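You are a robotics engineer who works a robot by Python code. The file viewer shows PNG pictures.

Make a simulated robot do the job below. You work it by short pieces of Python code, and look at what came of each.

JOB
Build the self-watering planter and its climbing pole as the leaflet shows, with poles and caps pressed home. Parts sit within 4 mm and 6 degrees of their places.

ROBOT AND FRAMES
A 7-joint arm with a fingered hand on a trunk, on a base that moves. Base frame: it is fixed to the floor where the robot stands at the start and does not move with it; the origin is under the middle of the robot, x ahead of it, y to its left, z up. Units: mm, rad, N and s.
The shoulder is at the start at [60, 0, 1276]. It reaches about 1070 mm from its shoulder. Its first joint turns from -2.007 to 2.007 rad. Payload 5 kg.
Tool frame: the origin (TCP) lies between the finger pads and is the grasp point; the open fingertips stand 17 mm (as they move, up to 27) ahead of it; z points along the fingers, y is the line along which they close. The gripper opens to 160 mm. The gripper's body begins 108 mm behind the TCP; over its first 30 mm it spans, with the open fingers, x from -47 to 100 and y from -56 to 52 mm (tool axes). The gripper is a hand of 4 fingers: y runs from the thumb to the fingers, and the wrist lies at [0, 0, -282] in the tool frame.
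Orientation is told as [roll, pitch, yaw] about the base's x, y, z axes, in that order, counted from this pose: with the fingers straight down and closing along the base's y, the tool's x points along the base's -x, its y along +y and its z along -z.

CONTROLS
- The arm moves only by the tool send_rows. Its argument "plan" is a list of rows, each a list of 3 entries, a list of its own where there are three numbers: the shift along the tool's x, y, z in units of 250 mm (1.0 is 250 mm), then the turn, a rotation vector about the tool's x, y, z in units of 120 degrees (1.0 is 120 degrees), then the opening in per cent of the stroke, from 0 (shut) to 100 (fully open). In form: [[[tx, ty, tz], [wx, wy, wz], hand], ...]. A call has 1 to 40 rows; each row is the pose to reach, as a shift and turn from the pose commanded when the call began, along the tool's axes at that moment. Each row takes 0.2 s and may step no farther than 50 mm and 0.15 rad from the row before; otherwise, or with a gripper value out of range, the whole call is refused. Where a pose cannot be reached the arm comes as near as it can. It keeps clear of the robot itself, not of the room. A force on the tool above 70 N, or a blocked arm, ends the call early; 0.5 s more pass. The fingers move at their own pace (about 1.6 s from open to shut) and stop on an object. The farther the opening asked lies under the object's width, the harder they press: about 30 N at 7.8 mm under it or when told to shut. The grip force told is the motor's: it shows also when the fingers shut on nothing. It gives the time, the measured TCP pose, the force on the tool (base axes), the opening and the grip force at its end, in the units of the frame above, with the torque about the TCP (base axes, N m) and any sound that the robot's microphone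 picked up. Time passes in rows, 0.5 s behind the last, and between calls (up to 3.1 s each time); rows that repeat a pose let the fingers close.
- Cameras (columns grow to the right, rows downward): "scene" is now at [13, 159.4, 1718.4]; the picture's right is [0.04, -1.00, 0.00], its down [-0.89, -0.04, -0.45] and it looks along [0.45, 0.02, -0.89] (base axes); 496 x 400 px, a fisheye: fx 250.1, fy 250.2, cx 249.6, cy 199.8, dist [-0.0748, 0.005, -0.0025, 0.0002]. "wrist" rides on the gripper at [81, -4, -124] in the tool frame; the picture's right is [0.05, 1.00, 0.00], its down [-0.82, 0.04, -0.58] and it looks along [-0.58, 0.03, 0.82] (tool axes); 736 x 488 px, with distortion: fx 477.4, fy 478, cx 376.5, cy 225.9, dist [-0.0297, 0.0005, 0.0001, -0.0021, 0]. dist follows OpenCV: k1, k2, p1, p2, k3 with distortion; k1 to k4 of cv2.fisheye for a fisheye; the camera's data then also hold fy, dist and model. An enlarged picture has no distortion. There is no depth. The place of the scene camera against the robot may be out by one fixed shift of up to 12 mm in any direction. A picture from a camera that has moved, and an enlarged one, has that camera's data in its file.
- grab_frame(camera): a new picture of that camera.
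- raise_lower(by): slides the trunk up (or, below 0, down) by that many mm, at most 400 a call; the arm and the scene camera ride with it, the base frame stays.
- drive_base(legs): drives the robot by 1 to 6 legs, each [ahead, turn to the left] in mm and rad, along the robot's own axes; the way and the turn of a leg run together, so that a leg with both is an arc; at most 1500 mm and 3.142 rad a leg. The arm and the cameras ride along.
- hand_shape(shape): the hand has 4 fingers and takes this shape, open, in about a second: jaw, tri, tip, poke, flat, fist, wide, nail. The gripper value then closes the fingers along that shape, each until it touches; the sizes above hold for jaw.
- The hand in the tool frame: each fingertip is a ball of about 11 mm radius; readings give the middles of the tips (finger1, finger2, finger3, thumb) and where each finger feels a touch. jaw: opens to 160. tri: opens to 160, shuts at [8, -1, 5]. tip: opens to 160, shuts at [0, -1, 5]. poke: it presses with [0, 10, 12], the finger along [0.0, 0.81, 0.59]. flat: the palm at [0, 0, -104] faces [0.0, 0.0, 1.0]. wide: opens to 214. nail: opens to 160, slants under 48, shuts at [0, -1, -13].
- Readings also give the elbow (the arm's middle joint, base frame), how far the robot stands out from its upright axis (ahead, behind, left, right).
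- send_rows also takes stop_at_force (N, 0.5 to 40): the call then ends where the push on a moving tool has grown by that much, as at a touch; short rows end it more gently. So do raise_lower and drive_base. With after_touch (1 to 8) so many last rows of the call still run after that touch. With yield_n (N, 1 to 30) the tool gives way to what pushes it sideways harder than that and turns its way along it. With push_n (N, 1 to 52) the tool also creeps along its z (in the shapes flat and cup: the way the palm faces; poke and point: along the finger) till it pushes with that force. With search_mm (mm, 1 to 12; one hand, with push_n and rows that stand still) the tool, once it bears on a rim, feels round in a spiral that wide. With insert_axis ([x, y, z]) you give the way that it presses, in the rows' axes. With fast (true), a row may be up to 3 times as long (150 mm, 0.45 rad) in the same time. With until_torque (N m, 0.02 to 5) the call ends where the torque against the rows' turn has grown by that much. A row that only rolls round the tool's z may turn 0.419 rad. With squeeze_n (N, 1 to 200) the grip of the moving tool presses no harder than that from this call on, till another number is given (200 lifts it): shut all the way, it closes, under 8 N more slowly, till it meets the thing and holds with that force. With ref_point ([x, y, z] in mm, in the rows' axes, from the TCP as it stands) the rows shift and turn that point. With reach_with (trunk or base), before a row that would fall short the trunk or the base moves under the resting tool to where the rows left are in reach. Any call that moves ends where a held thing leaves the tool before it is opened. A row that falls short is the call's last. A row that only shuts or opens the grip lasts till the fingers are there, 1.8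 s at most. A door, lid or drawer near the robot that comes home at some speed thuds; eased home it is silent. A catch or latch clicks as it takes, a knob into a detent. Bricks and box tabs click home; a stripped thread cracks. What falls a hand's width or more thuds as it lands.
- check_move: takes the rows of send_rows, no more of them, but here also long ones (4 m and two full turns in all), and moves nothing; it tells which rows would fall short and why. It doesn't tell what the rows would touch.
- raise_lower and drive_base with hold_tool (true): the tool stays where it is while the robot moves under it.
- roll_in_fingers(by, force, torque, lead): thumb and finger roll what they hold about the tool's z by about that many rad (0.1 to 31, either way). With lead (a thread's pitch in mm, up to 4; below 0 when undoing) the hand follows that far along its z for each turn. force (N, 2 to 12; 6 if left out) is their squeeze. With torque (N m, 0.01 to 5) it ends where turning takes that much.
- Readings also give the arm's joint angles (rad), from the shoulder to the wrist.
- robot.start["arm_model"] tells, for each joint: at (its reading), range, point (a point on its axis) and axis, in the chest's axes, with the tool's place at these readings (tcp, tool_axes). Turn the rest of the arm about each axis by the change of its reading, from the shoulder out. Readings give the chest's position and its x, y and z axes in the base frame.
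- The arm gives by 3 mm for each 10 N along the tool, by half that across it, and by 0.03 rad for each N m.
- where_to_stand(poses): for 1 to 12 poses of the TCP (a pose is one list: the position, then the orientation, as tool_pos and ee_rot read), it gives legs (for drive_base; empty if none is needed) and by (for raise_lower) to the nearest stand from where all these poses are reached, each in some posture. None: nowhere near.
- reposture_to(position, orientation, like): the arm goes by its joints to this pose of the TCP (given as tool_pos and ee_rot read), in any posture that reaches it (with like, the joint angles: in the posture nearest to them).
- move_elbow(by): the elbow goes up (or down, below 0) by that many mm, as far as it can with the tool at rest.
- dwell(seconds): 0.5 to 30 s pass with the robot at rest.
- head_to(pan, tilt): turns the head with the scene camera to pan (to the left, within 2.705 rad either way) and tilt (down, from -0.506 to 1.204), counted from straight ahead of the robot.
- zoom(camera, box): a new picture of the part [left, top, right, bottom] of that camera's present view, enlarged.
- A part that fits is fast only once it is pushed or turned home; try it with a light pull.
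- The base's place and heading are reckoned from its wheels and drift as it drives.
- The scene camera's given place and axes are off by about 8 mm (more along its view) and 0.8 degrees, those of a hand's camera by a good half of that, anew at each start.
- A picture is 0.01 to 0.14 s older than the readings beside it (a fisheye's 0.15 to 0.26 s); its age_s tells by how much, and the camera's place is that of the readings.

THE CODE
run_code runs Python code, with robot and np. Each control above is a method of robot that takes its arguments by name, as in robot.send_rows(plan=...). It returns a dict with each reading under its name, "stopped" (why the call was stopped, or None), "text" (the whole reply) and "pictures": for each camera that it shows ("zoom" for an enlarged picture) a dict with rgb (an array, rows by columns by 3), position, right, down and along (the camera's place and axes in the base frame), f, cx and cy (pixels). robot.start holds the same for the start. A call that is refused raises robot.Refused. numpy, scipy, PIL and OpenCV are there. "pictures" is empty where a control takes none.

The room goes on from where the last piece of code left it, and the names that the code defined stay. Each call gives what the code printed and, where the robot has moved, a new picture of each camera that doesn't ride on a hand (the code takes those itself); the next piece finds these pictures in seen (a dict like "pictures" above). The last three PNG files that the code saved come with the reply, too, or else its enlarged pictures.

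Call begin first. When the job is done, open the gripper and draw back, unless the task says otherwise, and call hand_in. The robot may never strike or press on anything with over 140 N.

Request:
begin()

```text
The code runs in /workdir/runs/start0.
time_s: 0.0
tool_pos: [445.8, -269.8, 1031.6]
ee_rot: [0.0, 0.001, 0.001]
force: [-0.5, 0.6, -1.3]
moment: [0.02, 0.02, -0.02]
width: 160.0
finger_force: 0.0
shape: jaw
fingertips: [[30.1, 89.9, 7.3], [-0.4, 90.3, 6.8], [-30.5, 90.7, 6.5], [0.0, -91.3, 3.8]]
joint angles: [0.499, 0.461, -0.129, 2.049, -0.096, 0.742, -2.454]
elbow: [239.7, -102.2, 1606.3]
trunk travel left (down, up): [-885.0, 105.0]
robot x, y, heading: [-0.8, -2.5, -0.001]
stands out: [514.0, 302.0, 345.0, 378.0]
chest position: [0.7, -0.0, 1275.6]
chest axes: [[1.0, 0.0, 0.0], [0.0, 1.0, 0.0], [0.0, 0.0, 1.0]]
head pan, tilt: [0.04, 1.105]
at 0 s; pictures: scene
```

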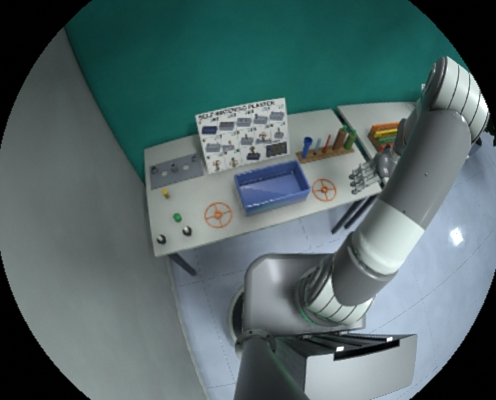

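```python
from PIL import Image
import cv2, json
print({k:(v if k!='pictures' else None) for k,v in robot.start.items()})
def save(p,name,s=1):
    im=Image.fromarray(p['rgb'])
    if s!=1: im=im.resize((int(im.width*s),int(im.height*s)),Image.LANCZOS)
    im.save(name)
z=robot.zoom(camera='scene',box=[190,90,295,180])
p=z['pictures']['zoom']; print({k:v for k,v in p.items() if k!='rgb'},p['rgb'].shape)
save(p,'a.png',2)
z=robot.zoom(camera='scene',box=[135,90,395,270]); save(z['pictures']['zoom'],'b.png',2)
w=robot.grab_frame(camera='wrist'); save(w['pictures']['wrist'],'c.png')
```

```text
{'stopped': None, 'text': 'time_s: 0.0\ntool_pos: [445.8, -269.8, 1031.6]\nee_rot: [0.0, 0.001, 0.001]\nforce: [-0.5, 0.6, -1.3]\nmoment: [0.02, 0.02, -0.02]\nwidth: 160.0\nfinger_force: 0.0\nshape: jaw\nfingertips: [[30.1, 89.9, 7.3], [-0.4, 90.3, 6.8], [-30.5, 90.7, 6.5], [0.0, -91.3, 3.8]]\njoint angles: [0.499, 0.461, -0.129, 2.049, -0.096, 0.742, -2.454]\nelbow: [239.7, -102.2, 1606.3]\ntrunk travel left (down, up): [-885.0, 105.0]\nrobot x, y, heading: [-0.8, -2.5, -0.001]\nstands out: [514.0, 302.0, 345.0, 378.0]\nchest position: [0.7, -0.0, 1275.6]\nchest axes: [[1.0, 0.0, 0.0], [0.0, 1.0, 0.0], [0.0, 0.0, 1.0]]\nhead pan, tilt: [0.04, 1.105]', 'time_s': 0.0, 'tool_pos': [445.8, -269.8, 1031.6], 'ee_rot': [0.0, 0.001, 0.001], 'force': [-0.5, 0.6, -1.3], 'moment': [0.02, 0.02, -0.02], 'width': 160.0, 'finger_force': 0.0, 'shape': 'jaw', 'fingertips': [[30.1, 89.9, 7.3], [-0.4, 90.3, 6.8], [-30.5, 90.7, 6.5], [0.0, -91.3, 3.8]], 'joint angles': [0.499, 0.461, -0.129, 2.049, -0.096, 0.742, -2.454], 'elbow': [239.7, -102.2, 1606.3], 'trunk travel left (down, up)': [-885.0, 105.0], 'robot x, y, heading': [-0.8, -2.5, -0.001], 'stands out': [514.0, 302.0, 345.0, 378.0], 'chest position':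 [0.7, -0.0, 1275.6], 'chest axes': [[1.0, 0.0, 0.0], [0.0, 1.0, 0.0], [0.0, 0.0, 1.0]], 'head pan, tilt': [0.04, 1.105], 'pictures': None, 'arm_model': {'at': [0.49829, 0.46059, -0.12863, 2.04832, -0.09582, 0.74124, -2.45393], 'range': [[-1.95477, 1.95477], [-0.31416, 2.70526], [-2.56563, 2.56563], [0.03491, 2.56563], [-2.86234, 2.86234], [-2.86234, 2.86234], [-3.00197, 3.00197]], 'point': [[59.9, 0.0, -99.9], [59.9, 0.0, 0.1], [105.2, -24.6, 104.0], [239.4, -103.4, 329.2], [323.9, -168.4, 251.6], [446.7, -269.8, 36.9], [446.7, -269.8, -33.1]], 'axis': [[0.0, 0.0, -1.0], [0.478, 0.8784, 0.0], [0.3904, -0.2124, 0.8958], [0.575, 0.8162, -0.057], [0.4592, -0.3796, -0.8032], [0.6692, 0.5497, -0.5], [0.0003, 0.0, -1.0]], 'slides': [False, False, False, False, False, False, False], 'tcp': [446.8, -269.8, -244.8], 'tool_axes': [[-1.0, -0.0001, -0.0003], [-0.0001, 1.0, 0.0], [0.0003, 0.0, -1.0]]}}
{'position': array([  13. ,  159.4, 1718.4]), 'right': array([ 0.0407, -0.9992,  0.    ]), 'down': array([-0.8925, -0.0364, -0.4496]), 'along': array([ 0.4493,  0.0183, -0.8932]), 'f': 1061.8, 'cx': 282.7, 'cy': 550.3, 'age_s': 0.216} (496, 496, 3)
at 0 s; pictures: a.png, b.png, c.png
```

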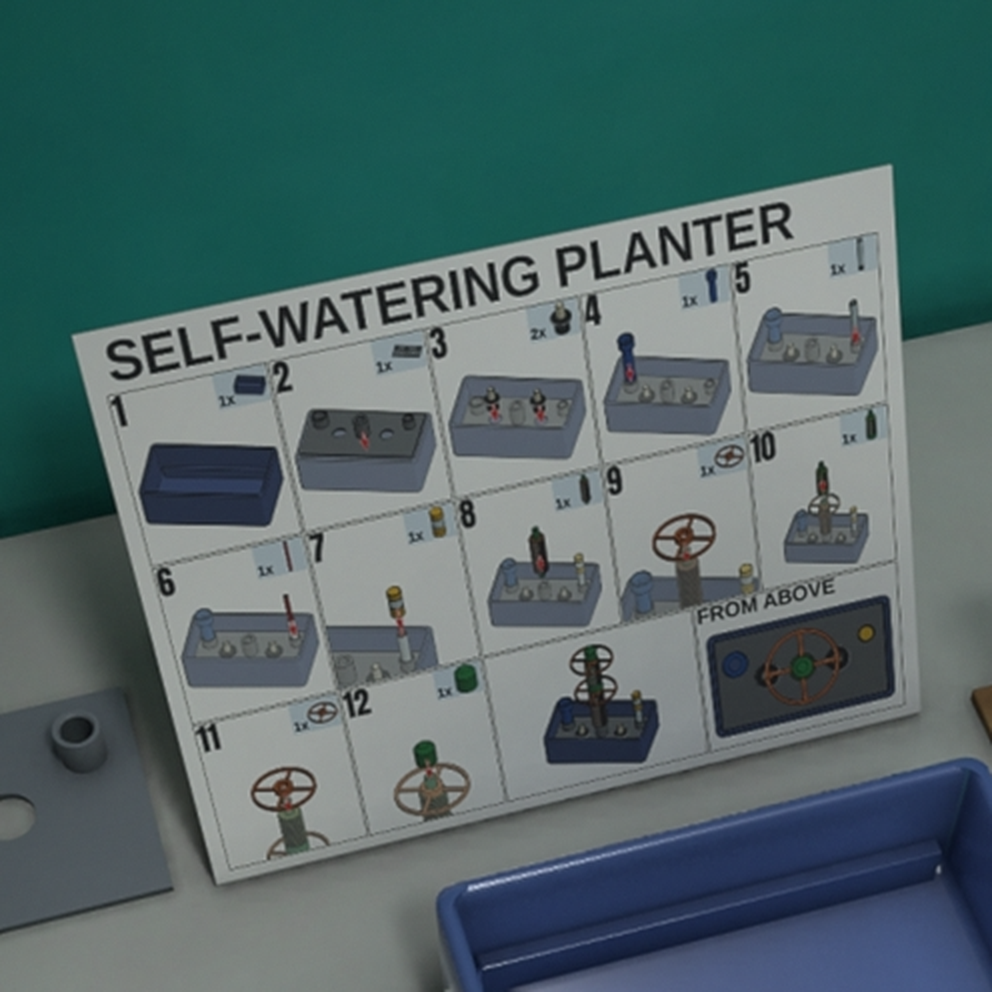

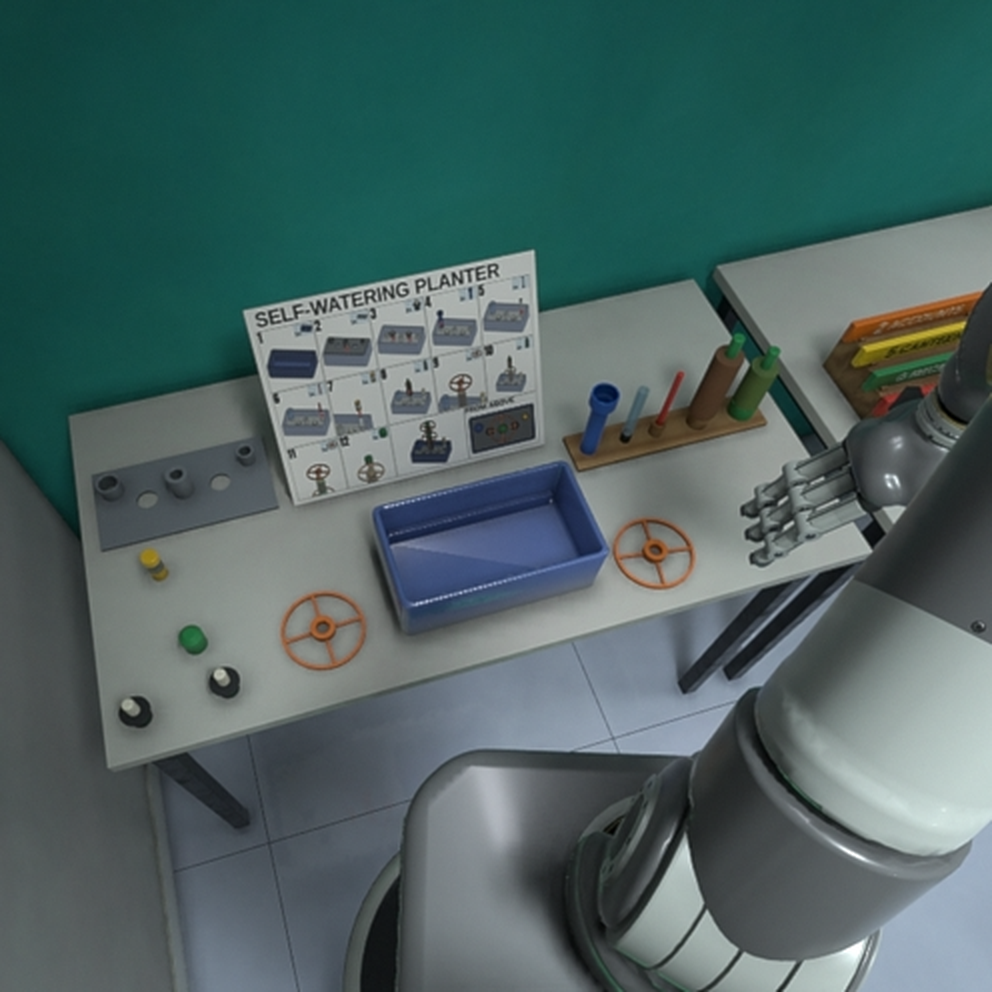

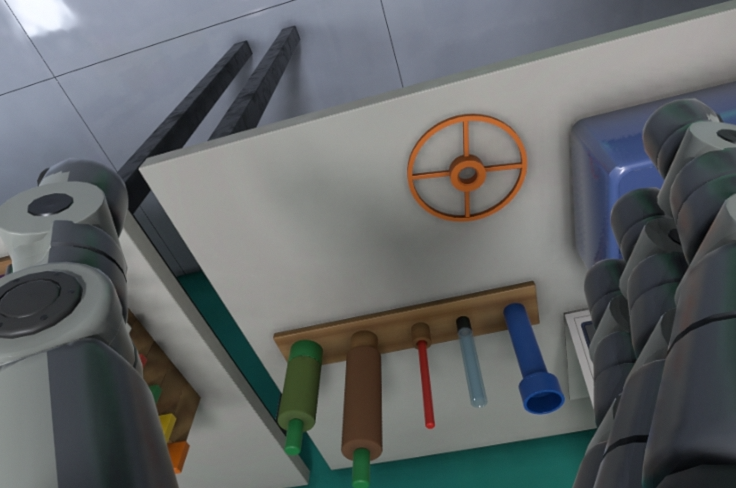

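```python
for i,b in enumerate([[195,105,245,150],[240,98,290,143],[235,130,290,170]]):
    z=robot.zoom(camera='scene',box=b); save(z['pictures']['zoom'],f'{"abc"[i]}.png',2)
print({k:v for k,v in w['pictures']['wrist'].items() if k!='rgb'})
print({k:v for k,v in robot.start['pictures']['scene'].items() if k!='rgb'})
```

```text
{'position': array([ 365.2, -273. , 1154.9]), 'right': array([-5.180e-02,  9.987e-01, -1.000e-04]), 'down': array([0.8155, 0.0423, 0.5772]), 'along': array([ 0.5765,  0.0298, -0.8166]), 'f': 477.4, 'cx': 376.5, 'cy': 225.9, 'fy': 478.0, 'dist': array([-0.0297,  0.0005,  0.0001, -0.0021,  0.    ]), 'model': 'radial', 'age_s': 0.045}
{'position': array([  13. ,  159.4, 1718.4]), 'right': array([ 0.0407, -0.9992,  0.    ]), 'down': array([-0.8925, -0.0364, -0.4496]), 'along': array([ 0.4493,  0.0183, -0.8932]), 'f': 250.1, 'cx': 249.6, 'cy': 199.8, 'fy': 250.2, 'dist': array([-0.0748,  0.005 , -0.0025,  0.0002]), 'model': 'fisheye', 'age_s': 0.216}
at 0 s; pictures: a.png, b.png, c.png
```

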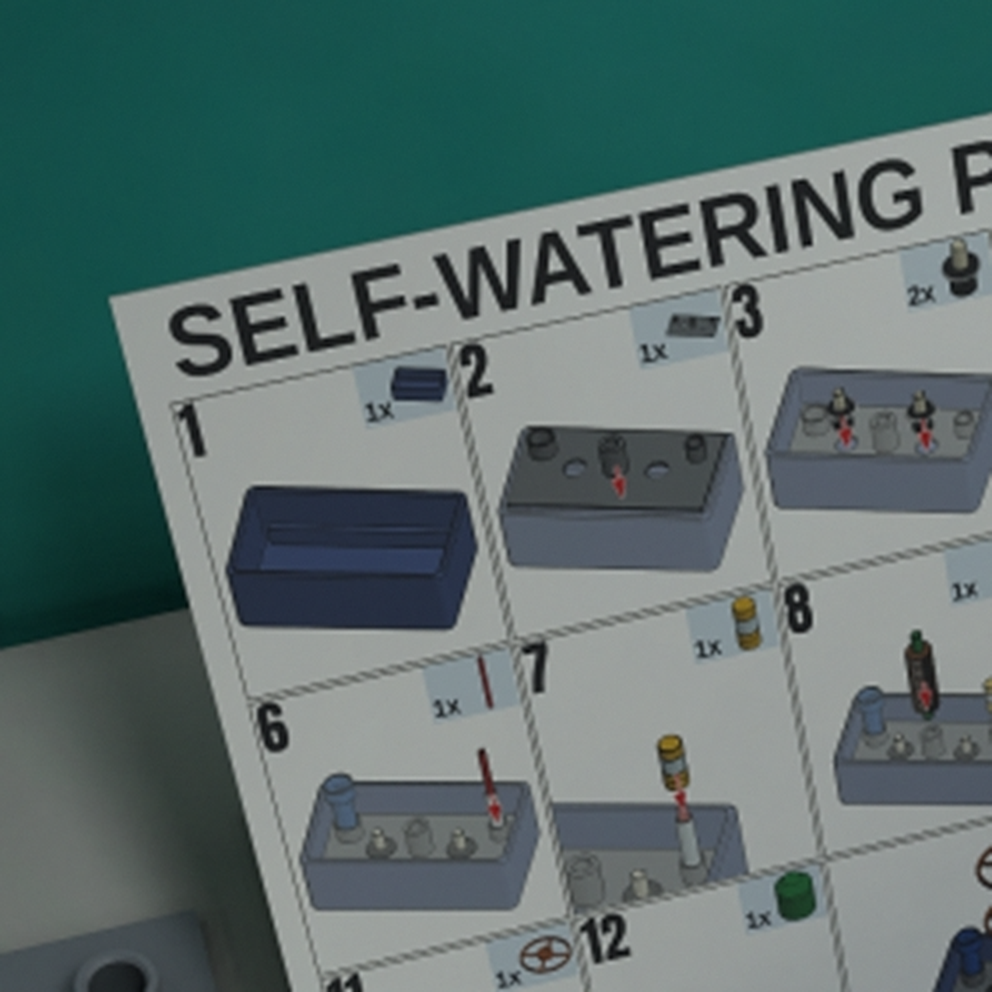

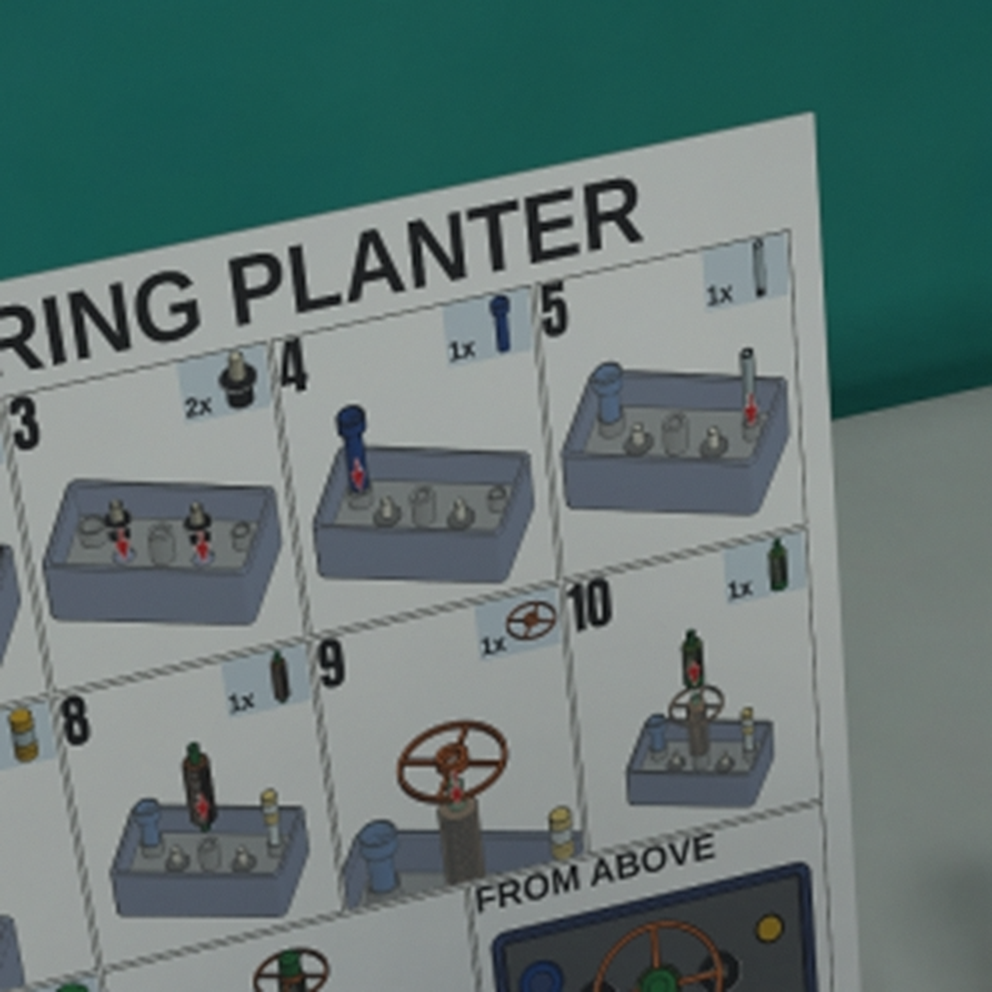

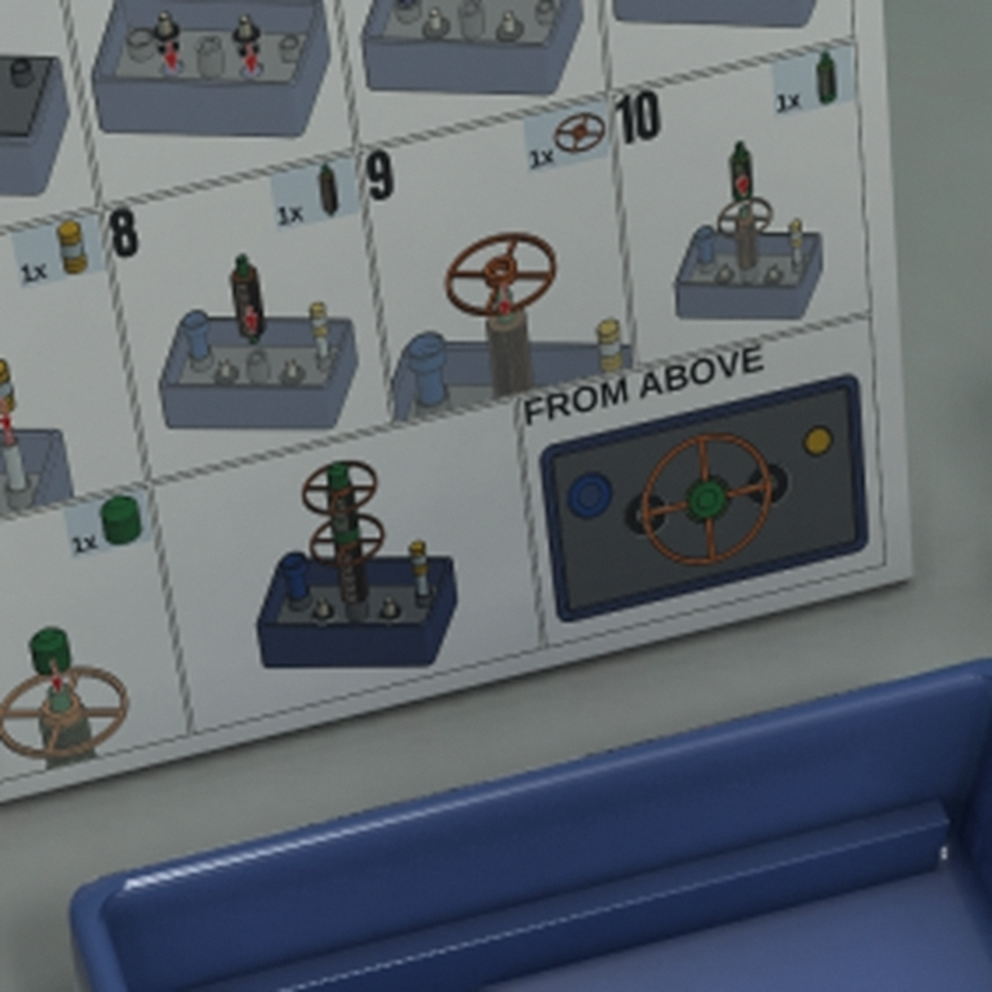

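```python
lib = r'''
import numpy as np, cv2, json, pickle
from PIL import Image, ImageDraw
from scipy.spatial.transform import Rotation as Rot
from scipy.optimize import least_squares
np.set_printoptions(precision=2,suppress=True,linewidth=150)
R0=np.diag([-1.,1,-1])
def RofE(e): return Rot.from_euler('xyz',e).as_matrix()@R0
def EofR(R): return Rot.from_matrix(R@R0.T).as_euler('xyz')
def save(p,name,s=1):
    im=Image.fromarray(p['rgb'] if isinstance(p,dict) else p)
    if s!=1: im=im.resize((int(im.width*s),int(im.height*s)),Image.LANCZOS)
    im.save(name)
def Kof(p): return np.array([[p['f'],0,p['cx']],[0,p.get('fy',p['f']),p['cy']],[0,0,1.]])
def camR(p): return np.array([p['right'],p['down'],p['along']]).T
def norm_pts(p,uv):
    uv=np.array(uv,float).reshape(-1,1,2)
    m=p.get('model')
    if m=='fisheye': return cv2.fisheye.undistortPoints(uv,Kof(p),np.array(p['dist'],float)).reshape(-1,2)
    d=np.array(p['dist'],float) if m else np.zeros(5)
    return cv2.undistortPoints(uv,Kof(p),d).reshape(-1,2)
def ray(p,u,v):
    x,y=norm_pts(p,[u,v])[0]; d=camR(p)@np.array([x,y,1.]); return np.array(p['position'],float),d/np.linalg.norm(d)
def onz(p,u,v,z):
    o,d=ray(p,u,v); return o+d*(z-o[2])/d[2]
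def proj(p,P):
    P=np.array(P,float).reshape(-1,3); Q=(P-p['position'])@camR(p)
    m=p.get('model')
    if m=='fisheye': return cv2.fisheye.projectPoints(Q.reshape(-1,1,3),np.zeros(3),np.zeros(3),Kof(p),np.array(p['dist'],float))[0].reshape(-1,2)
    x=Q[:,0]/Q[:,2]; y=Q[:,1]/Q[:,2]
    if m:
        k1,k2,p1,p2,k3=p['dist']; r2=x*x+y*y; f=1+k1*r2+k2*r2*r2+k3*r2**3
        x,y=x*f+2*p1*x*y+p2*(r2+2*x*x), y*f+p1*(r2+2*y*y)+2*p2*x*y
    return np.c_[p['f']*x+p['cx'],p.get('fy',p['f'])*y+p['cy']]
def tri(obs):
    A=np.zeros((3,3));b=np.zeros(3);rs=[]
    for p,u,v in obs:
        o,d=ray(p,u,v);M=np.eye(3)-np.outer(d,d);A+=M;b+=M@o;rs.append((o,M))
    X=np.linalg.solve(A,b); return X,[round(float(np.linalg.norm(M@(X-o))),2) for o,M in rs]
'''
open('lib.py','w').write(lib); exec(lib)
S0=robot.start['pictures']['scene']; W0=w['pictures']['wrist']
Z0=robot.zoom(camera='scene',box=[135,90,395,270])['pictures']['zoom']
print(tri([(Z0,654/2,550/2),(W0,468,173)]))
print(tri([(Z0,871/2,553/2),(W0,141,164)]))
print(tri([(Z0,604/2,393/2),(W0,544,402)]))
print(tri([(Z0,739/2,338/2),(W0,361,484)]))
print(tri([(Z0,773/2,351/2),(W0,293,449)]))
print(tri([(Z0,681/2,374/2),(W0,430,425)]))
```

```text
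(array([ 585.23, -170.31,  733.65]), [6.78, 6.78])
(array([ 602.86, -504.66,  715.42]), [6.01, 6.01])
(array([766.88, -82.25, 866.98]), [6.42, 6.42])
(array([ 815.27, -260.93,  929.83]), [4.58, 4.58])
(array([ 836.91, -331.05,  885.11]), [4.96, 4.96])
(array([ 796.01, -193.88,  877.76]), [5.62, 5.62])
at 0 s; pictures: 008_zoom.png
```

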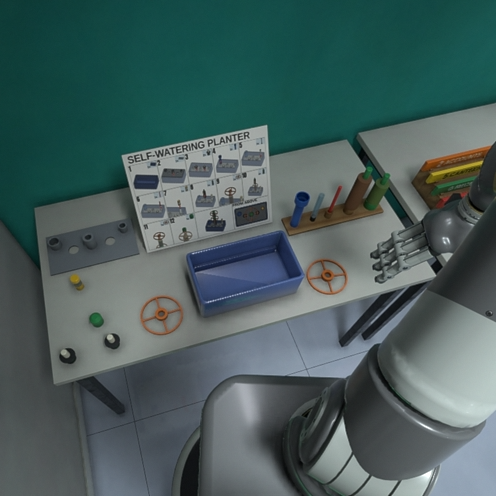

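```python
pts={'tabFL':(108,768),'tabFR':(871,553),'tabBL':(68,415),'tabBR':(696,280),'ringL':(323,629),'ringR':(654,552),'wick1':(136,712),'wick2':(225,684),'gcap':(194,642),'ycap':(160,575),
'plFL':(102,548),'plFR':(278,508),'plBL':(92,475),'plBR':(262,436),'leafL':(297,504),'leafR':(547,442),'rackFL':(577,470),'rackFR':(767,422),'tubFLb':(408,635),'tubFRb':(590,585)}
for k,(u,v) in pts.items(): print(k,onz(Z0,u/2,v/2,722))
print('wall/floor',onz(Z0,165/2,980/2,0),onz(Z0,155/2,790/2,0))
print('legs',onz(Z0,243/2,825/2,0),onz(Z0,687/2,690/2,0))
```

```text
tabFL [225.2  576.51 722.  ]
tabFR [ 592.21 -499.7   722.  ]
tabBL [802.69 774.85 722.  ]
tabBR [1161.99 -307.96  722.  ]
ringL [434.59 313.4  722.  ]
ringR [ 580.63 -173.09  722.  ]
wick1 [302.01 555.56 722.  ]
wick2 [346.66 440.84 722.  ]
gcap [407.12 494.61 722.  ]
ycap [511.55 563.72 722.  ]
plFL [553.61 660.3  722.  ]
plFR [635.41 403.22 722.  ]
plBL [684.99 706.69 722.  ]
plBR [772.67 446.65 722.  ]
leafL [643.94 374.53 722.  ]
leafR [779.5  -19.18 722.  ]
rackFL [726.07 -65.09 722.  ]
rackFR [ 835.29 -384.34  722.  ]
tubFLb [430.25 191.25 722.  ]
tubFRb [520.88 -73.24 722.  ]
wall/floor [-38.37 668.12   0.  ] [334.58 762.57   0.  ]
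legs [267.46 554.79   0.  ] [ 618.26 -455.13    0.  ]
at 0 s; pictures: none, as the robot has not moved
```

```python
lib2 = r'''
ST={}
def upd(r):
    if 'tool_pos' in r:
        ST['r']=r; ST['p']=np.array(r['tool_pos'],float); ST['R']=RofE(r['ee_rot'])
    return r
def brief(r=None,tips=False):
    r=r or ST['r']
    s=f"t={r['time_s']} pos={r['tool_pos']} rot={r['ee_rot']} F={r['force']} M={r['moment']} w={r['width']} ff={r['finger_force']} stop={r['stopped']}"
    known={'stopped','text','time_s','tool_pos','ee_rot','force','moment','width','finger_force','shape','fingertips','joint angles','elbow','trunk travel left (down, up)','robot x, y, heading','stands out','chest position','chest axes','head pan, tilt','pictures'}
    ex={k:v for k,v in r.items() if k not in known}
    if tips: s+=f" tips={r['fingertips']}"
    print(s,ex if ex else '')
def rows_to(p,R,hand,step=45,astep=0.13,p0=None,Rc=None,nmin=1):
    p0=ST['p'] if p0 is None else p0; Rc=ST['R'] if Rc is None else Rc
    d=Rc.T@(np.array(p,float)-p0); rv=Rot.from_matrix(Rc.T@R).as_rotvec()
    n=max(nmin,int(np.ceil(np.linalg.norm(d)/step)),int(np.ceil(np.linalg.norm(rv)/astep)))
    return [[(d*k/n/250).tolist(),(rv*k/n/(2*np.pi/3)).tolist(),hand] for k in range(1,n+1)]
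def send(rows,**kw):
    r=upd(robot.send_rows(plan=rows,**kw)); ST['hand']=rows[-1][2]; return r
def goto(p,R=None,hand=None,step=45,astep=0.13,fix=0,quiet=False,**kw):
    R=ST['R'] if R is None else R; hand=ST['hand'] if hand is None else hand
    while True:
        rows=rows_to(p,R,hand,step,astep)
        r=send(rows[:40],**kw)
        if r['stopped'] or len(rows)<=40: break
    for i in range(fix):
        if r['stopped']: break
        r=send(rows_to(p,R,hand),**kw)
    if not quiet or r['stopped']: brief(r)
    return r
def check(p,R):
    rows=rows_to(p,R,ST['hand'],step=100,astep=0.3); return robot.check_move(plan=rows)['text']
def grip(hand,n=1,**kw):
    r=send([[[0,0,0],[0,0,0],hand]]*n,**kw); brief(r,True); return r
def pct(mm): return float(np.clip(mm/160*100,0,100))
def wrist():
    p=robot.grab_frame(camera='wrist')['pictures']['wrist']; p['tp']=ST['p'].copy(); p['tR']=ST['R'].copy(); p['cam']='wrist'; return p
def wzoom(box):
    p=robot.zoom(camera='wrist',box=[int(b) for b in box])['pictures']['zoom']; p['tp']=ST['p'].copy(); p['tR']=ST['R'].copy(); p['cam']='wrist'; return p
def szoom(box):
    p=robot.zoom(camera='scene',box=[int(b) for b in box])['pictures']['zoom']; p['cam']='scene'; return p
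def scene():
    p=robot.grab_frame(camera='scene')['pictures']['scene']; p['cam']='scene'; return p
'''
open('lib2.py','w').write(lib2); exec(lib2)
upd(robot.start); ST['hand']=100
for z_ in (100,250,400): print(z_,onz(S0,229,315,z_),onz(S0,243,287,z_))
for z_ in (1000,1100,1170): print(z_,onz(S0,265,255,z_),onz(S0,330,255,z_),onz(S0,245,290,z_))
save(szoom([200,220,380,400]),'a.png',2)
```

```text
100 [  2.94 290.01 100.  ] [197.29 209.43 100.  ]
250 [  3.87 277.9  250.  ] [180.21 204.79 250.  ]
400 [  4.81 265.8  400.  ] [163.13 200.15 400.  ]
1000 [ 194.02  121.27 1000.  ] [ 194.95  -80.19 1000.  ] [  86.11  175.5  1000.  ]
1100 [ 168.83  126.58 1100.  ] [ 169.63  -46.84 1100.  ] [  75.94  173.26 1100.  ]
1170 [ 151.19  130.29 1170.  ] [ 151.9   -23.49 1170.  ] [  68.81  171.69 1170.  ]
at 0 s; pictures: a.png
```

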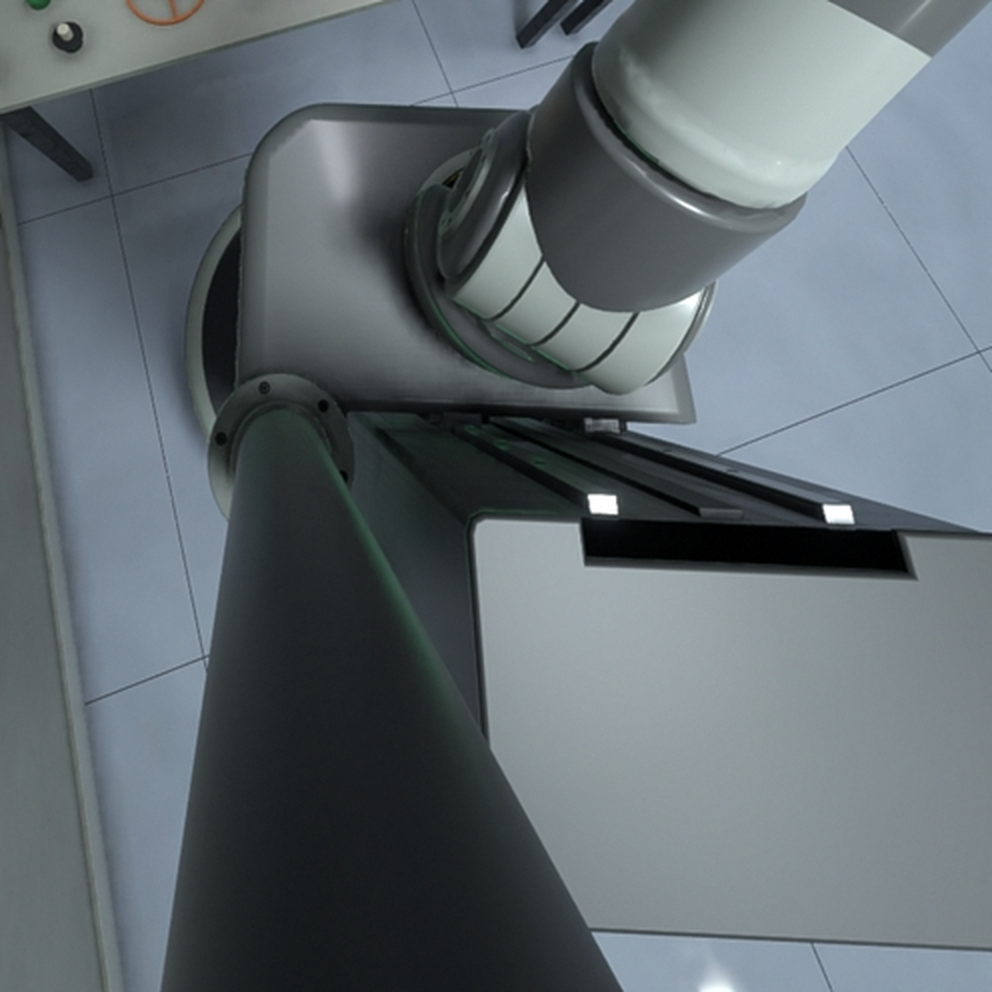

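```python
r=upd(robot.drive_base(legs=[[140,0],[0,0.329]])); print(r['text'])
```

```text
time_s: 2.5
tool_pos: [650.2, -117.7, 1032.0]
ee_rot: [0.0, 0.0, 0.318]
force: [-0.8, -0.5, 0.2]
moment: [0.0, -0.04, -0.02]
width: 160.0
finger_force: 0.1
shape: jaw
fingertips: [[30.0, 89.2, 6.4], [0.3, 89.8, 6.3], [-30.1, 90.3, 5.5], [0.0, -91.3, 3.8]]
joint angles: [0.499, 0.461, -0.129, 2.047, -0.096, 0.742, -2.456]
elbow: [402.6, -24.0, 1606.1]
trunk travel left (down, up): [-885.0, 105.0]
robot x, y, heading: [140.4, 1.8, 0.323]
stands out: [513.0, 302.0, 345.0, 379.0]
chest position: [140.9, -0.1, 1276.9]
chest axes: [[0.9499, 0.3126, 0.0002], [-0.3126, 0.9499, 0.0], [-0.0002, -0.0001, 1.0]]
head pan, tilt: [0.04, 1.105]
at 2 s; pictures: scene
```

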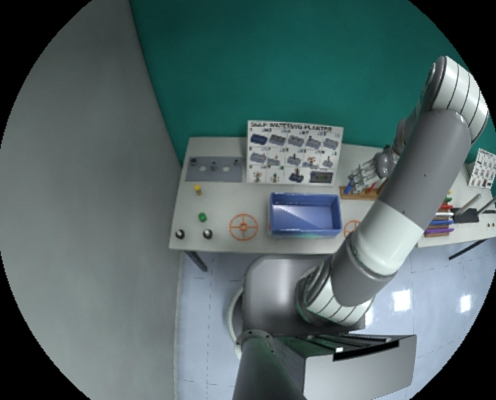

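```python
lib3 = r'''
TH=0.318
QT=Rot.from_euler('z',-TH).as_matrix()
def upd(r):
    if 'tool_pos' in r:
        ST['r']=r; ST['p']=QT@np.array(r['tool_pos'],float); ST['R']=QT@RofE(r['ee_rot']); ST['F']=QT@np.array(r['force'],float); ST['M']=QT@np.array(r['moment'],float)
    return r
def brief(r=None,tips=False):
    r=r or ST['r']
    s=f"t={r['time_s']} pos={ST['p'].round(1).tolist()} rpy_deg={np.degrees(EofR(ST['R'])).round(1).tolist()} F={ST['F'].round(1).tolist()} M={ST['M'].round(2).tolist()} w={r['width']} ff={r['finger_force']} stop={r['stopped']}"
    known={'stopped','text','time_s','tool_pos','ee_rot','force','moment','width','finger_force','shape','fingertips','joint angles','elbow','trunk travel left (down, up)','robot x, y, heading','stands out','chest position','chest axes','head pan, tilt','pictures'}
    ex={k:v for k,v in r.items() if k not in known}
    if tips: s+=f" tips={r['fingertips']}"
    print(s,ex if ex else '')
def conv(p,cam):
    p=dict(p)
    for k in ('position','right','down','along'): p[k]=QT@np.array(p[k],float)
    p['cam']=cam; p['tp']=ST['p'].copy(); p['tR']=ST['R'].copy()
    p['pos0']=p['position'].copy(); p['R0']=camR(p).copy()
    return fixcam(p)
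def fixcam(p): return p
def wrist(): return conv(robot.grab_frame(camera='wrist')['pictures']['wrist'],'wrist')
def wzoom(box): return conv(robot.zoom(camera='wrist',box=[int(b) for b in box])['pictures']['zoom'],'wrist')
def szoom(box): return conv(robot.zoom(camera='scene',box=[int(b) for b in box])['pictures']['zoom'],'scene')
def scene(): return conv(robot.grab_frame(camera='scene')['pictures']['scene'],'scene')
def RD(roll=0,pitch=0,yaw=0): return RofE(np.radians([roll,pitch,yaw]))
def joints(): print('q',ST['r']['joint angles'],'elbow',(QT@np.array(ST['r']['elbow'])).round(),'chest',(QT@np.array(ST['r']['chest position'])).round(1))
def mosaic(ps,name,cols=2,s=1):
    ims=[p['rgb'] if isinstance(p,dict) else p for p in ps]
    h=max(i.shape[0] for i in ims); w=max(i.shape[1] for i in ims)
    rows=(len(ims)+cols-1)//cols
    M=np.zeros((rows*h,cols*w,3),np.uint8)
    for k,i in enumerate(ims): M[k//cols*h:k//cols*h+i.shape[0],k%cols*w:k%cols*w+i.shape[1]]=i
    save(M,name,s)
'''
open('lib3.py','w').write(lib3); exec(lib3)
upd(r); brief(); joints()
goto([560,-100,1060],RD()); joints()
A1=wrist(); save(A1,'a.png',1.5)
goto([560,250,1060],RD()); joints()
A2=wrist(); save(A2,'b.png',1.5)
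```

```text
t=2.5 pos=[580.8, -315.1, 1032.0] rpy_deg=[0.0, 0.0, 0.0] F=[-0.9, -0.2, 0.2] M=[-0.01, -0.04, -0.02] w=160.0 ff=0.1 stop=None 
q [0.499, 0.461, -0.129, 2.047, -0.096, 0.742, -2.456] elbow [ 375. -149. 1606.] chest [ 133.8  -44.1 1276.9]
t=4.0 pos=[557.6, -98.3, 1058.9] rpy_deg=[-0.3, -0.2, -0.0] F=[-0.6, -0.0, -0.3] M=[0.04, -0.04, 0.01] w=160.0 ff=0.0 stop=None {"joints allow a turn about the tool's z of": [6.283, -1.222]}
q [0.105, 0.204, -0.044, 2.351, -0.166, 0.677, -1.899] elbow [ 308.  -56. 1646.] chest [ 134.3  -44.2 1276.9]
t=6.0 pos=[561.1, 250.6, 1062.2] rpy_deg=[-0.3, -0.1, -0.1] F=[0.7, 0.2, 0.2] M=[0.0, 0.01, -0.01] w=160.0 ff=0.1 stop=None {"joints allow a turn about the tool's z of": [5.934, -2.443]}
q [-0.557, 0.398, 0.14, 2.039, -0.304, 0.829, -1.035] elbow [ 349.   57. 1616.] chest [ 134.1  -44.1 1276.8]
at 6 s; pictures: scene, a.png, b.png
```

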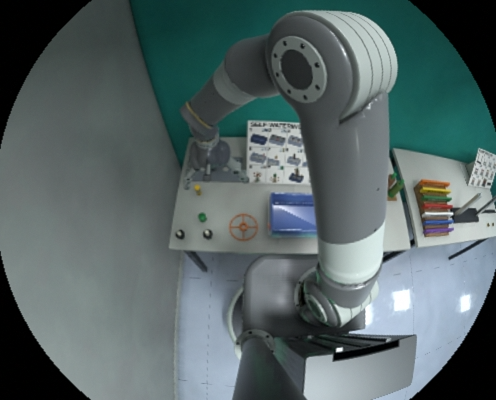

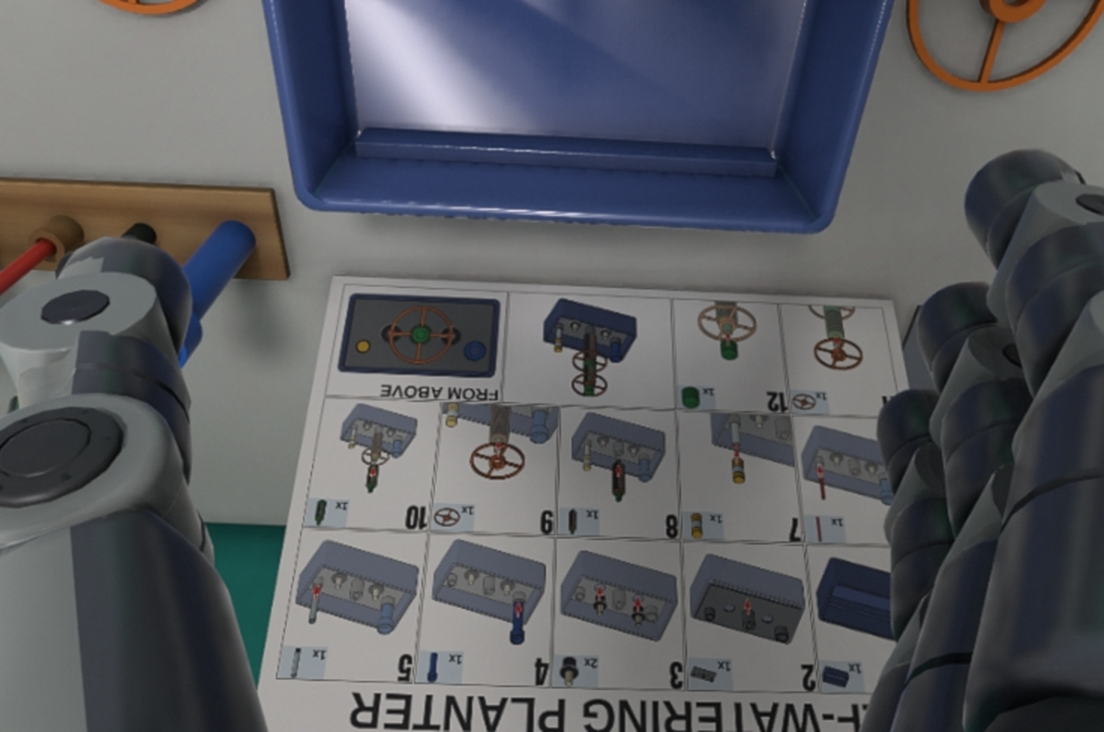

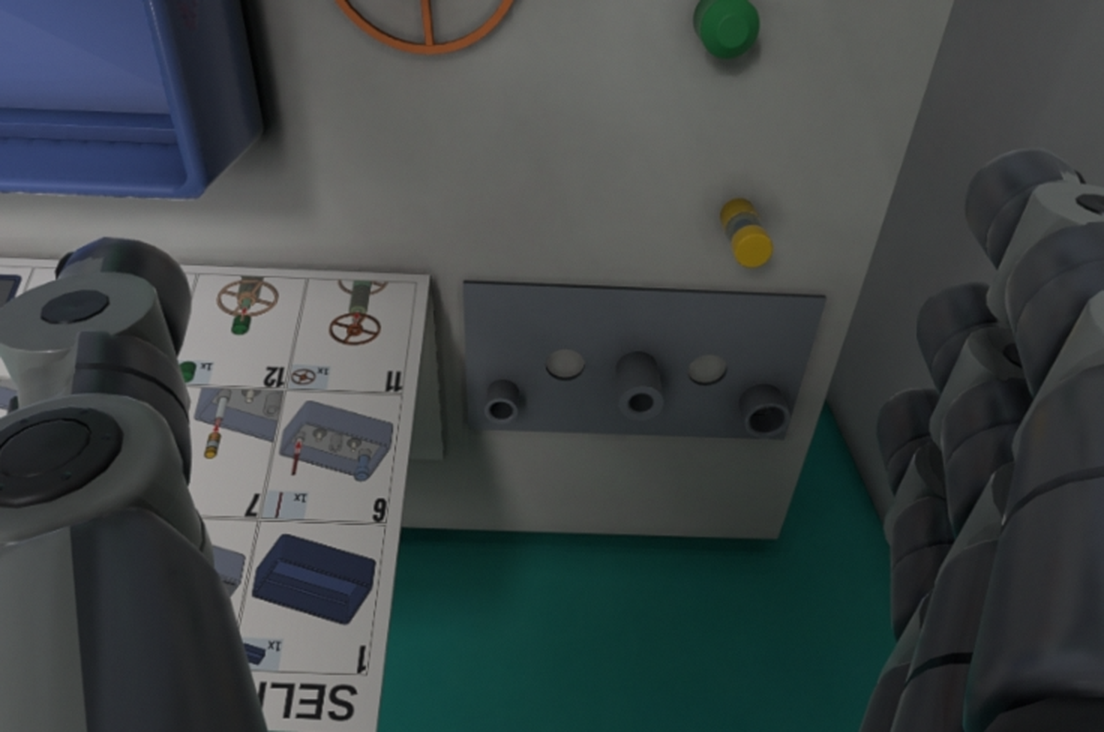

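```python
for i in range(3): upd(robot.dwell(seconds=0.5)); brief()
s=1.5
print('leaf BL',tri([(A1,892/s,300/s),(A2,430/s,275/s)]))
print('ring11',tri([(A1,838/s,354/s),(A2,355/s,328/s)]))
print('panel 2 num',tri([(A1,801/s,673/s),(A2,240/s,655/s)]))
print('tub corner',tri([(A1,825/s,228/s),(A2,199/s,194/s)]))
print(A2['position'],A2['tR'].T@(A2['position']-A2['tp']),A2['tR'].T@camR(A2))
print(A1['tR'].T@(A1['position']-A1['tp']),A1['tR'].T@camR(A1))
```

```text
t=6.5 pos=[561.3, 250.5, 1062.4] rpy_deg=[0.4, 0.0, -0.1] F=[-0.2, -1.0, 0.5] M=[-0.0, -0.01, -0.01] w=160.0 ff=0.1 stop=None {'mean force': [-0.07, -0.14, 0.09]}
t=7.0 pos=[561.3, 250.5, 1062.3] rpy_deg=[0.4, 0.1, -0.1] F=[-0.4, -0.4, 0.6] M=[-0.01, -0.01, 0.06] w=160.0 ff=0.0 stop=None {'mean force': [-0.25, -0.34, -0.24]}
t=7.5 pos=[561.3, 250.5, 1062.3] rpy_deg=[0.4, 0.1, -0.1] F=[-0.1, 0.1, 0.6] M=[-0.01, -0.01, 0.04] w=160.0 ff=0.1 stop=None {'mean force': [0.23, -0.27, 0.18]}
leaf BL (array([750.74, 157.99, 725.73]), [0.56, 0.56])
ring11 (array([773.64, 109.75, 766.18]), [1.0, 1.0])
panel 2 num (array([897.09,  66.66, 941.52]), [0.59, 0.59])
tub corner (array([649.63,  51.49, 819.84]), [0.19, 0.19])
[ 479.18  245.8  1185.7 ] [  81.78   -5.61 -123.56] [[ 0.05 -0.82 -0.57]
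 [ 1.    0.04  0.03]
 [-0.   -0.57  0.82]]
[  80.92   -4.5  -124.32] [[ 0.05 -0.82 -0.58]
 [ 1.    0.04  0.03]
 [-0.   -0.58  0.82]]
at 7 s; pictures: scene
```

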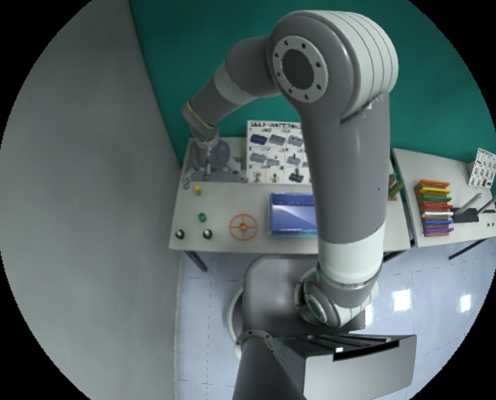

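```python
g=robot.grab_frame(camera='wrist'); print(g.keys(), g['text'])
CAMP=np.array([81,-4.4,-124.]); ALONG=np.array([-0.5765,0.0298,0.8166])
def lookpose(C,R,d): return np.array(C,float)-d*(R@ALONG)-R@CAMP
def handbox(p,R):
    B=np.array([[x,y,z] for x in(-50,100) for y in(-106,101) for z in(-167,20)]); return p+B@R.T
CAL=[]
C=[820,-50,840]
plan=[(0,0,-40,380),(0,15,-25,380),(15,0,-10,400),(0,-15,0,430),(0,10,0,330),(0,25,0,400),(-15,5,15,400),(0,0,40,380),(0,20,35,380),(0,25,70,400)]
for ro,pi,ya,d in plan:
    R=RD(ro,pi,ya); p=lookpose(C,R,d); B=handbox(p,R)
    print((ro,pi,ya),p.round(),B.min(0).round(),B.max(0).round(),check(p,R)[:150])
```

```text
dict_keys(['stopped', 'text', 'taken', 'pictures']) taken
(0, 0, -40) [ 710.   33. 1026.] [ 565.  -80. 1006.] [ 813.  175. 1193.] every row is in reach
fingertips at the last pose, as now bent (base frame): [[670.0, 348.0, 1020.0], [698.0, 337.0, 1020.0], [726.0, 326.0, 1020.0], 
(0, 15, -25) [ 740.  -20. 1056.] [ 603. -155. 1023.] [ 866.  114. 1243.] every row is in reach
fingertips at the last pose, as now bent (base frame): [[690.0, 305.0, 1057.0], [719.0, 301.0, 1049.0], [748.0, 298.0, 1042.0], 
(15, 0, -10) [ 662.  -83. 1034.] [ 539. -235.  987.] [ 729.   36. 1221.] every row is in reach
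fingertips at the last pose, as now bent (base frame): [[614.0, 211.0, 1051.0], [644.0, 215.0, 1051.0], [673.0, 220.0, 1051.0], 
(0, -15, 0) [ 600.  -58. 1016.] [ 460. -164.  971.] [ 653.   43. 1190.] every row is in reach
fingertips at the last pose, as now bent (base frame): [[535.0, 208.0, 1003.0], [563.0, 217.0, 1010.0], [590.0, 226.0, 1018.0], 
(0, 10, 0) [ 738.  -55. 1002.] [ 636. -161.  974.] [ 816.   46. 1184.] every row is in reach
fingertips at the last pose, as now bent (base frame): [[662.0, 253.0, 1001.0], [690.0, 262.0, 996.0], [718.0, 272.0, 991.0], [7
(0, 25, 0) [ 770.  -58. 1087.] [ 671. -164. 1048.] [ 886.   43. 1280.] every row is in reach
fingertips at the last pose, as now bent (base frame): [[694.0, 262.0, 1094.0], [720.0, 270.0, 1081.0], [746.0, 279.0, 1068.0], 
(-15, 5, 15) [ 681.  -40. 1050.] [ 557. -170. 1000.] [ 760.  111. 1247.] every row is in reach
fingertips at the last pose, as now bent (base frame): [[587.0, 227.0, 1023.0], [612.0, 244.0, 1021.0], [637.0, 260.0, 1018.0], 
(0, 0, 40) [ 719. -144. 1026.] [ 577. -290. 1006.] [ 825.  -35. 1193.] every row is in reach
fingertips at the last pose, as now bent (base frame): [[637.0, 109.0, 1020.0], [653.0, 134.0, 1020.0], [668.0, 160.0, 1020.0], 
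(0, 20, 35) [ 770.  -94. 1062.] [ 629. -238. 1026.] [ 916.   49. 1253.] every row is in reach
fingertips at the last pose, as now bent (base frame): [[672.0, 181.0, 1067.0], [688.0, 204.0, 1056.0], [705.0, 226.0, 1046.0], 
(0, 25, 70) [ 810. -100. 1087.] [ 681. -229. 1048.] [ 949.   44. 1280.] every row is in reach
fingertips at the last pose, as now bent (base frame): [[711.0, 131.0, 1094.0], [712.0, 159.0, 1081.0], [713.0, 186.0, 1069.0],
at 7 s; pictures: scene
```

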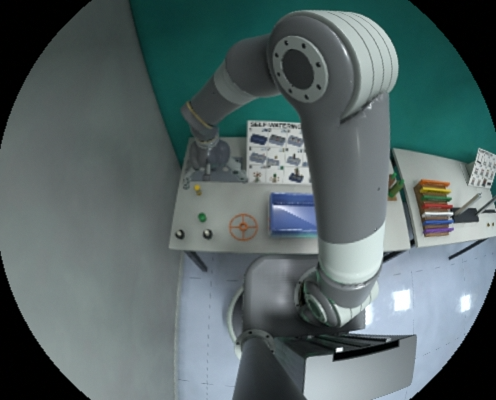

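```python
def settle(t=0.7):
    return upd(robot.dwell(seconds=t))
for ro,pi,ya,d in plan:
    R=RD(ro,pi,ya); p=lookpose(C,R,d)
    r=goto(p,R,quiet=True)
    if r['stopped']: break
    settle(1.0); brief(); CAL.append(wrist())
mosaic(CAL,'a.png',3,0.6)
```

```text
t=10.1 pos=[710.9, 31.7, 1026.2] rpy_deg=[0.1, 0.0, -39.6] F=[0.1, -0.0, -0.4] M=[-0.03, -0.01, 0.0] w=160.0 ff=0.0 stop=None {'mean force': [-0.15, 0.02, -0.01]}
t=12.1 pos=[739.0, -19.1, 1055.1] rpy_deg=[-0.1, 15.0, -25.6] F=[-0.7, 0.2, 0.3] M=[-0.02, 0.04, -0.01] w=160.0 ff=0.1 stop=None {'mean force': [-0.34, 0.22, -0.02]}
t=14.3 pos=[665.0, -84.7, 1035.5] rpy_deg=[14.8, 0.1, -9.7] F=[0.5, -0.8, 1.6] M=[-0.01, 0.01, 0.01] w=160.0 ff=0.1 stop=None {'mean force': [0.02, 0.07, -0.21]}
t=16.5 pos=[597.6, -56.9, 1014.9] rpy_deg=[0.3, -14.9, -0.4] F=[-0.6, -0.6, 0.2] M=[-0.01, 0.01, 0.0] w=160.0 ff=0.1 stop=None {'mean force': [0.06, 0.2, -0.22]}
t=18.7 pos=[735.7, -56.0, 1001.6] rpy_deg=[-0.1, 10.0, 0.2] F=[-0.1, -0.4, 0.4] M=[0.02, -0.01, -0.01] w=160.0 ff=0.0 stop=None {'mean force': [0.02, -0.11, 0.13]}
t=20.7 pos=[772.8, -58.7, 1086.0] rpy_deg=[-0.4, 24.8, 0.1] F=[0.5, -0.2, -0.1] M=[-0.02, 0.04, 0.01] w=160.0 ff=0.2 stop=None {'mean force': [-0.1, 0.28, -0.02]}
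t=23.1 pos=[680.0, -37.0, 1051.7] rpy_deg=[-14.7, 5.1, 14.6] F=[0.0, 0.4, 0.0] M=[-0.03, 0.02, -0.02] w=160.0 ff=0.0 stop=None {'mean force': [0.08, 0.09, 0.06]}
t=25.5 pos=[719.5, -145.4, 1027.4] rpy_deg=[-0.1, -0.2, 40.0] F=[0.1, -0.3, 0.0] M=[0.01, 0.02, -0.01] w=160.0 ff=0.1 stop=None {'mean force': [-0.03, 0.01, 0.08]}
t=27.5 pos=[770.2, -92.4, 1062.3] rpy_deg=[0.2, 20.2, 35.3] F=[0.4, -0.3, 0.1] M=[-0.01, -0.01, 0.01] w=160.0 ff=0.1 stop=None {'mean force': [-0.02, 0.02, 0.06]}
t=29.8 pos=[811.4, -100.9, 1087.8] rpy_deg=[0.2, 25.0, 69.9] F=[0.2, 0.3, -1.3] M=[0.03, -0.01, 0.02] w=160.0 ff=0.2 stop=None {'mean force': [-0.2, 0.03, 0.0]}
at 30 s; pictures: scene, a.png
```

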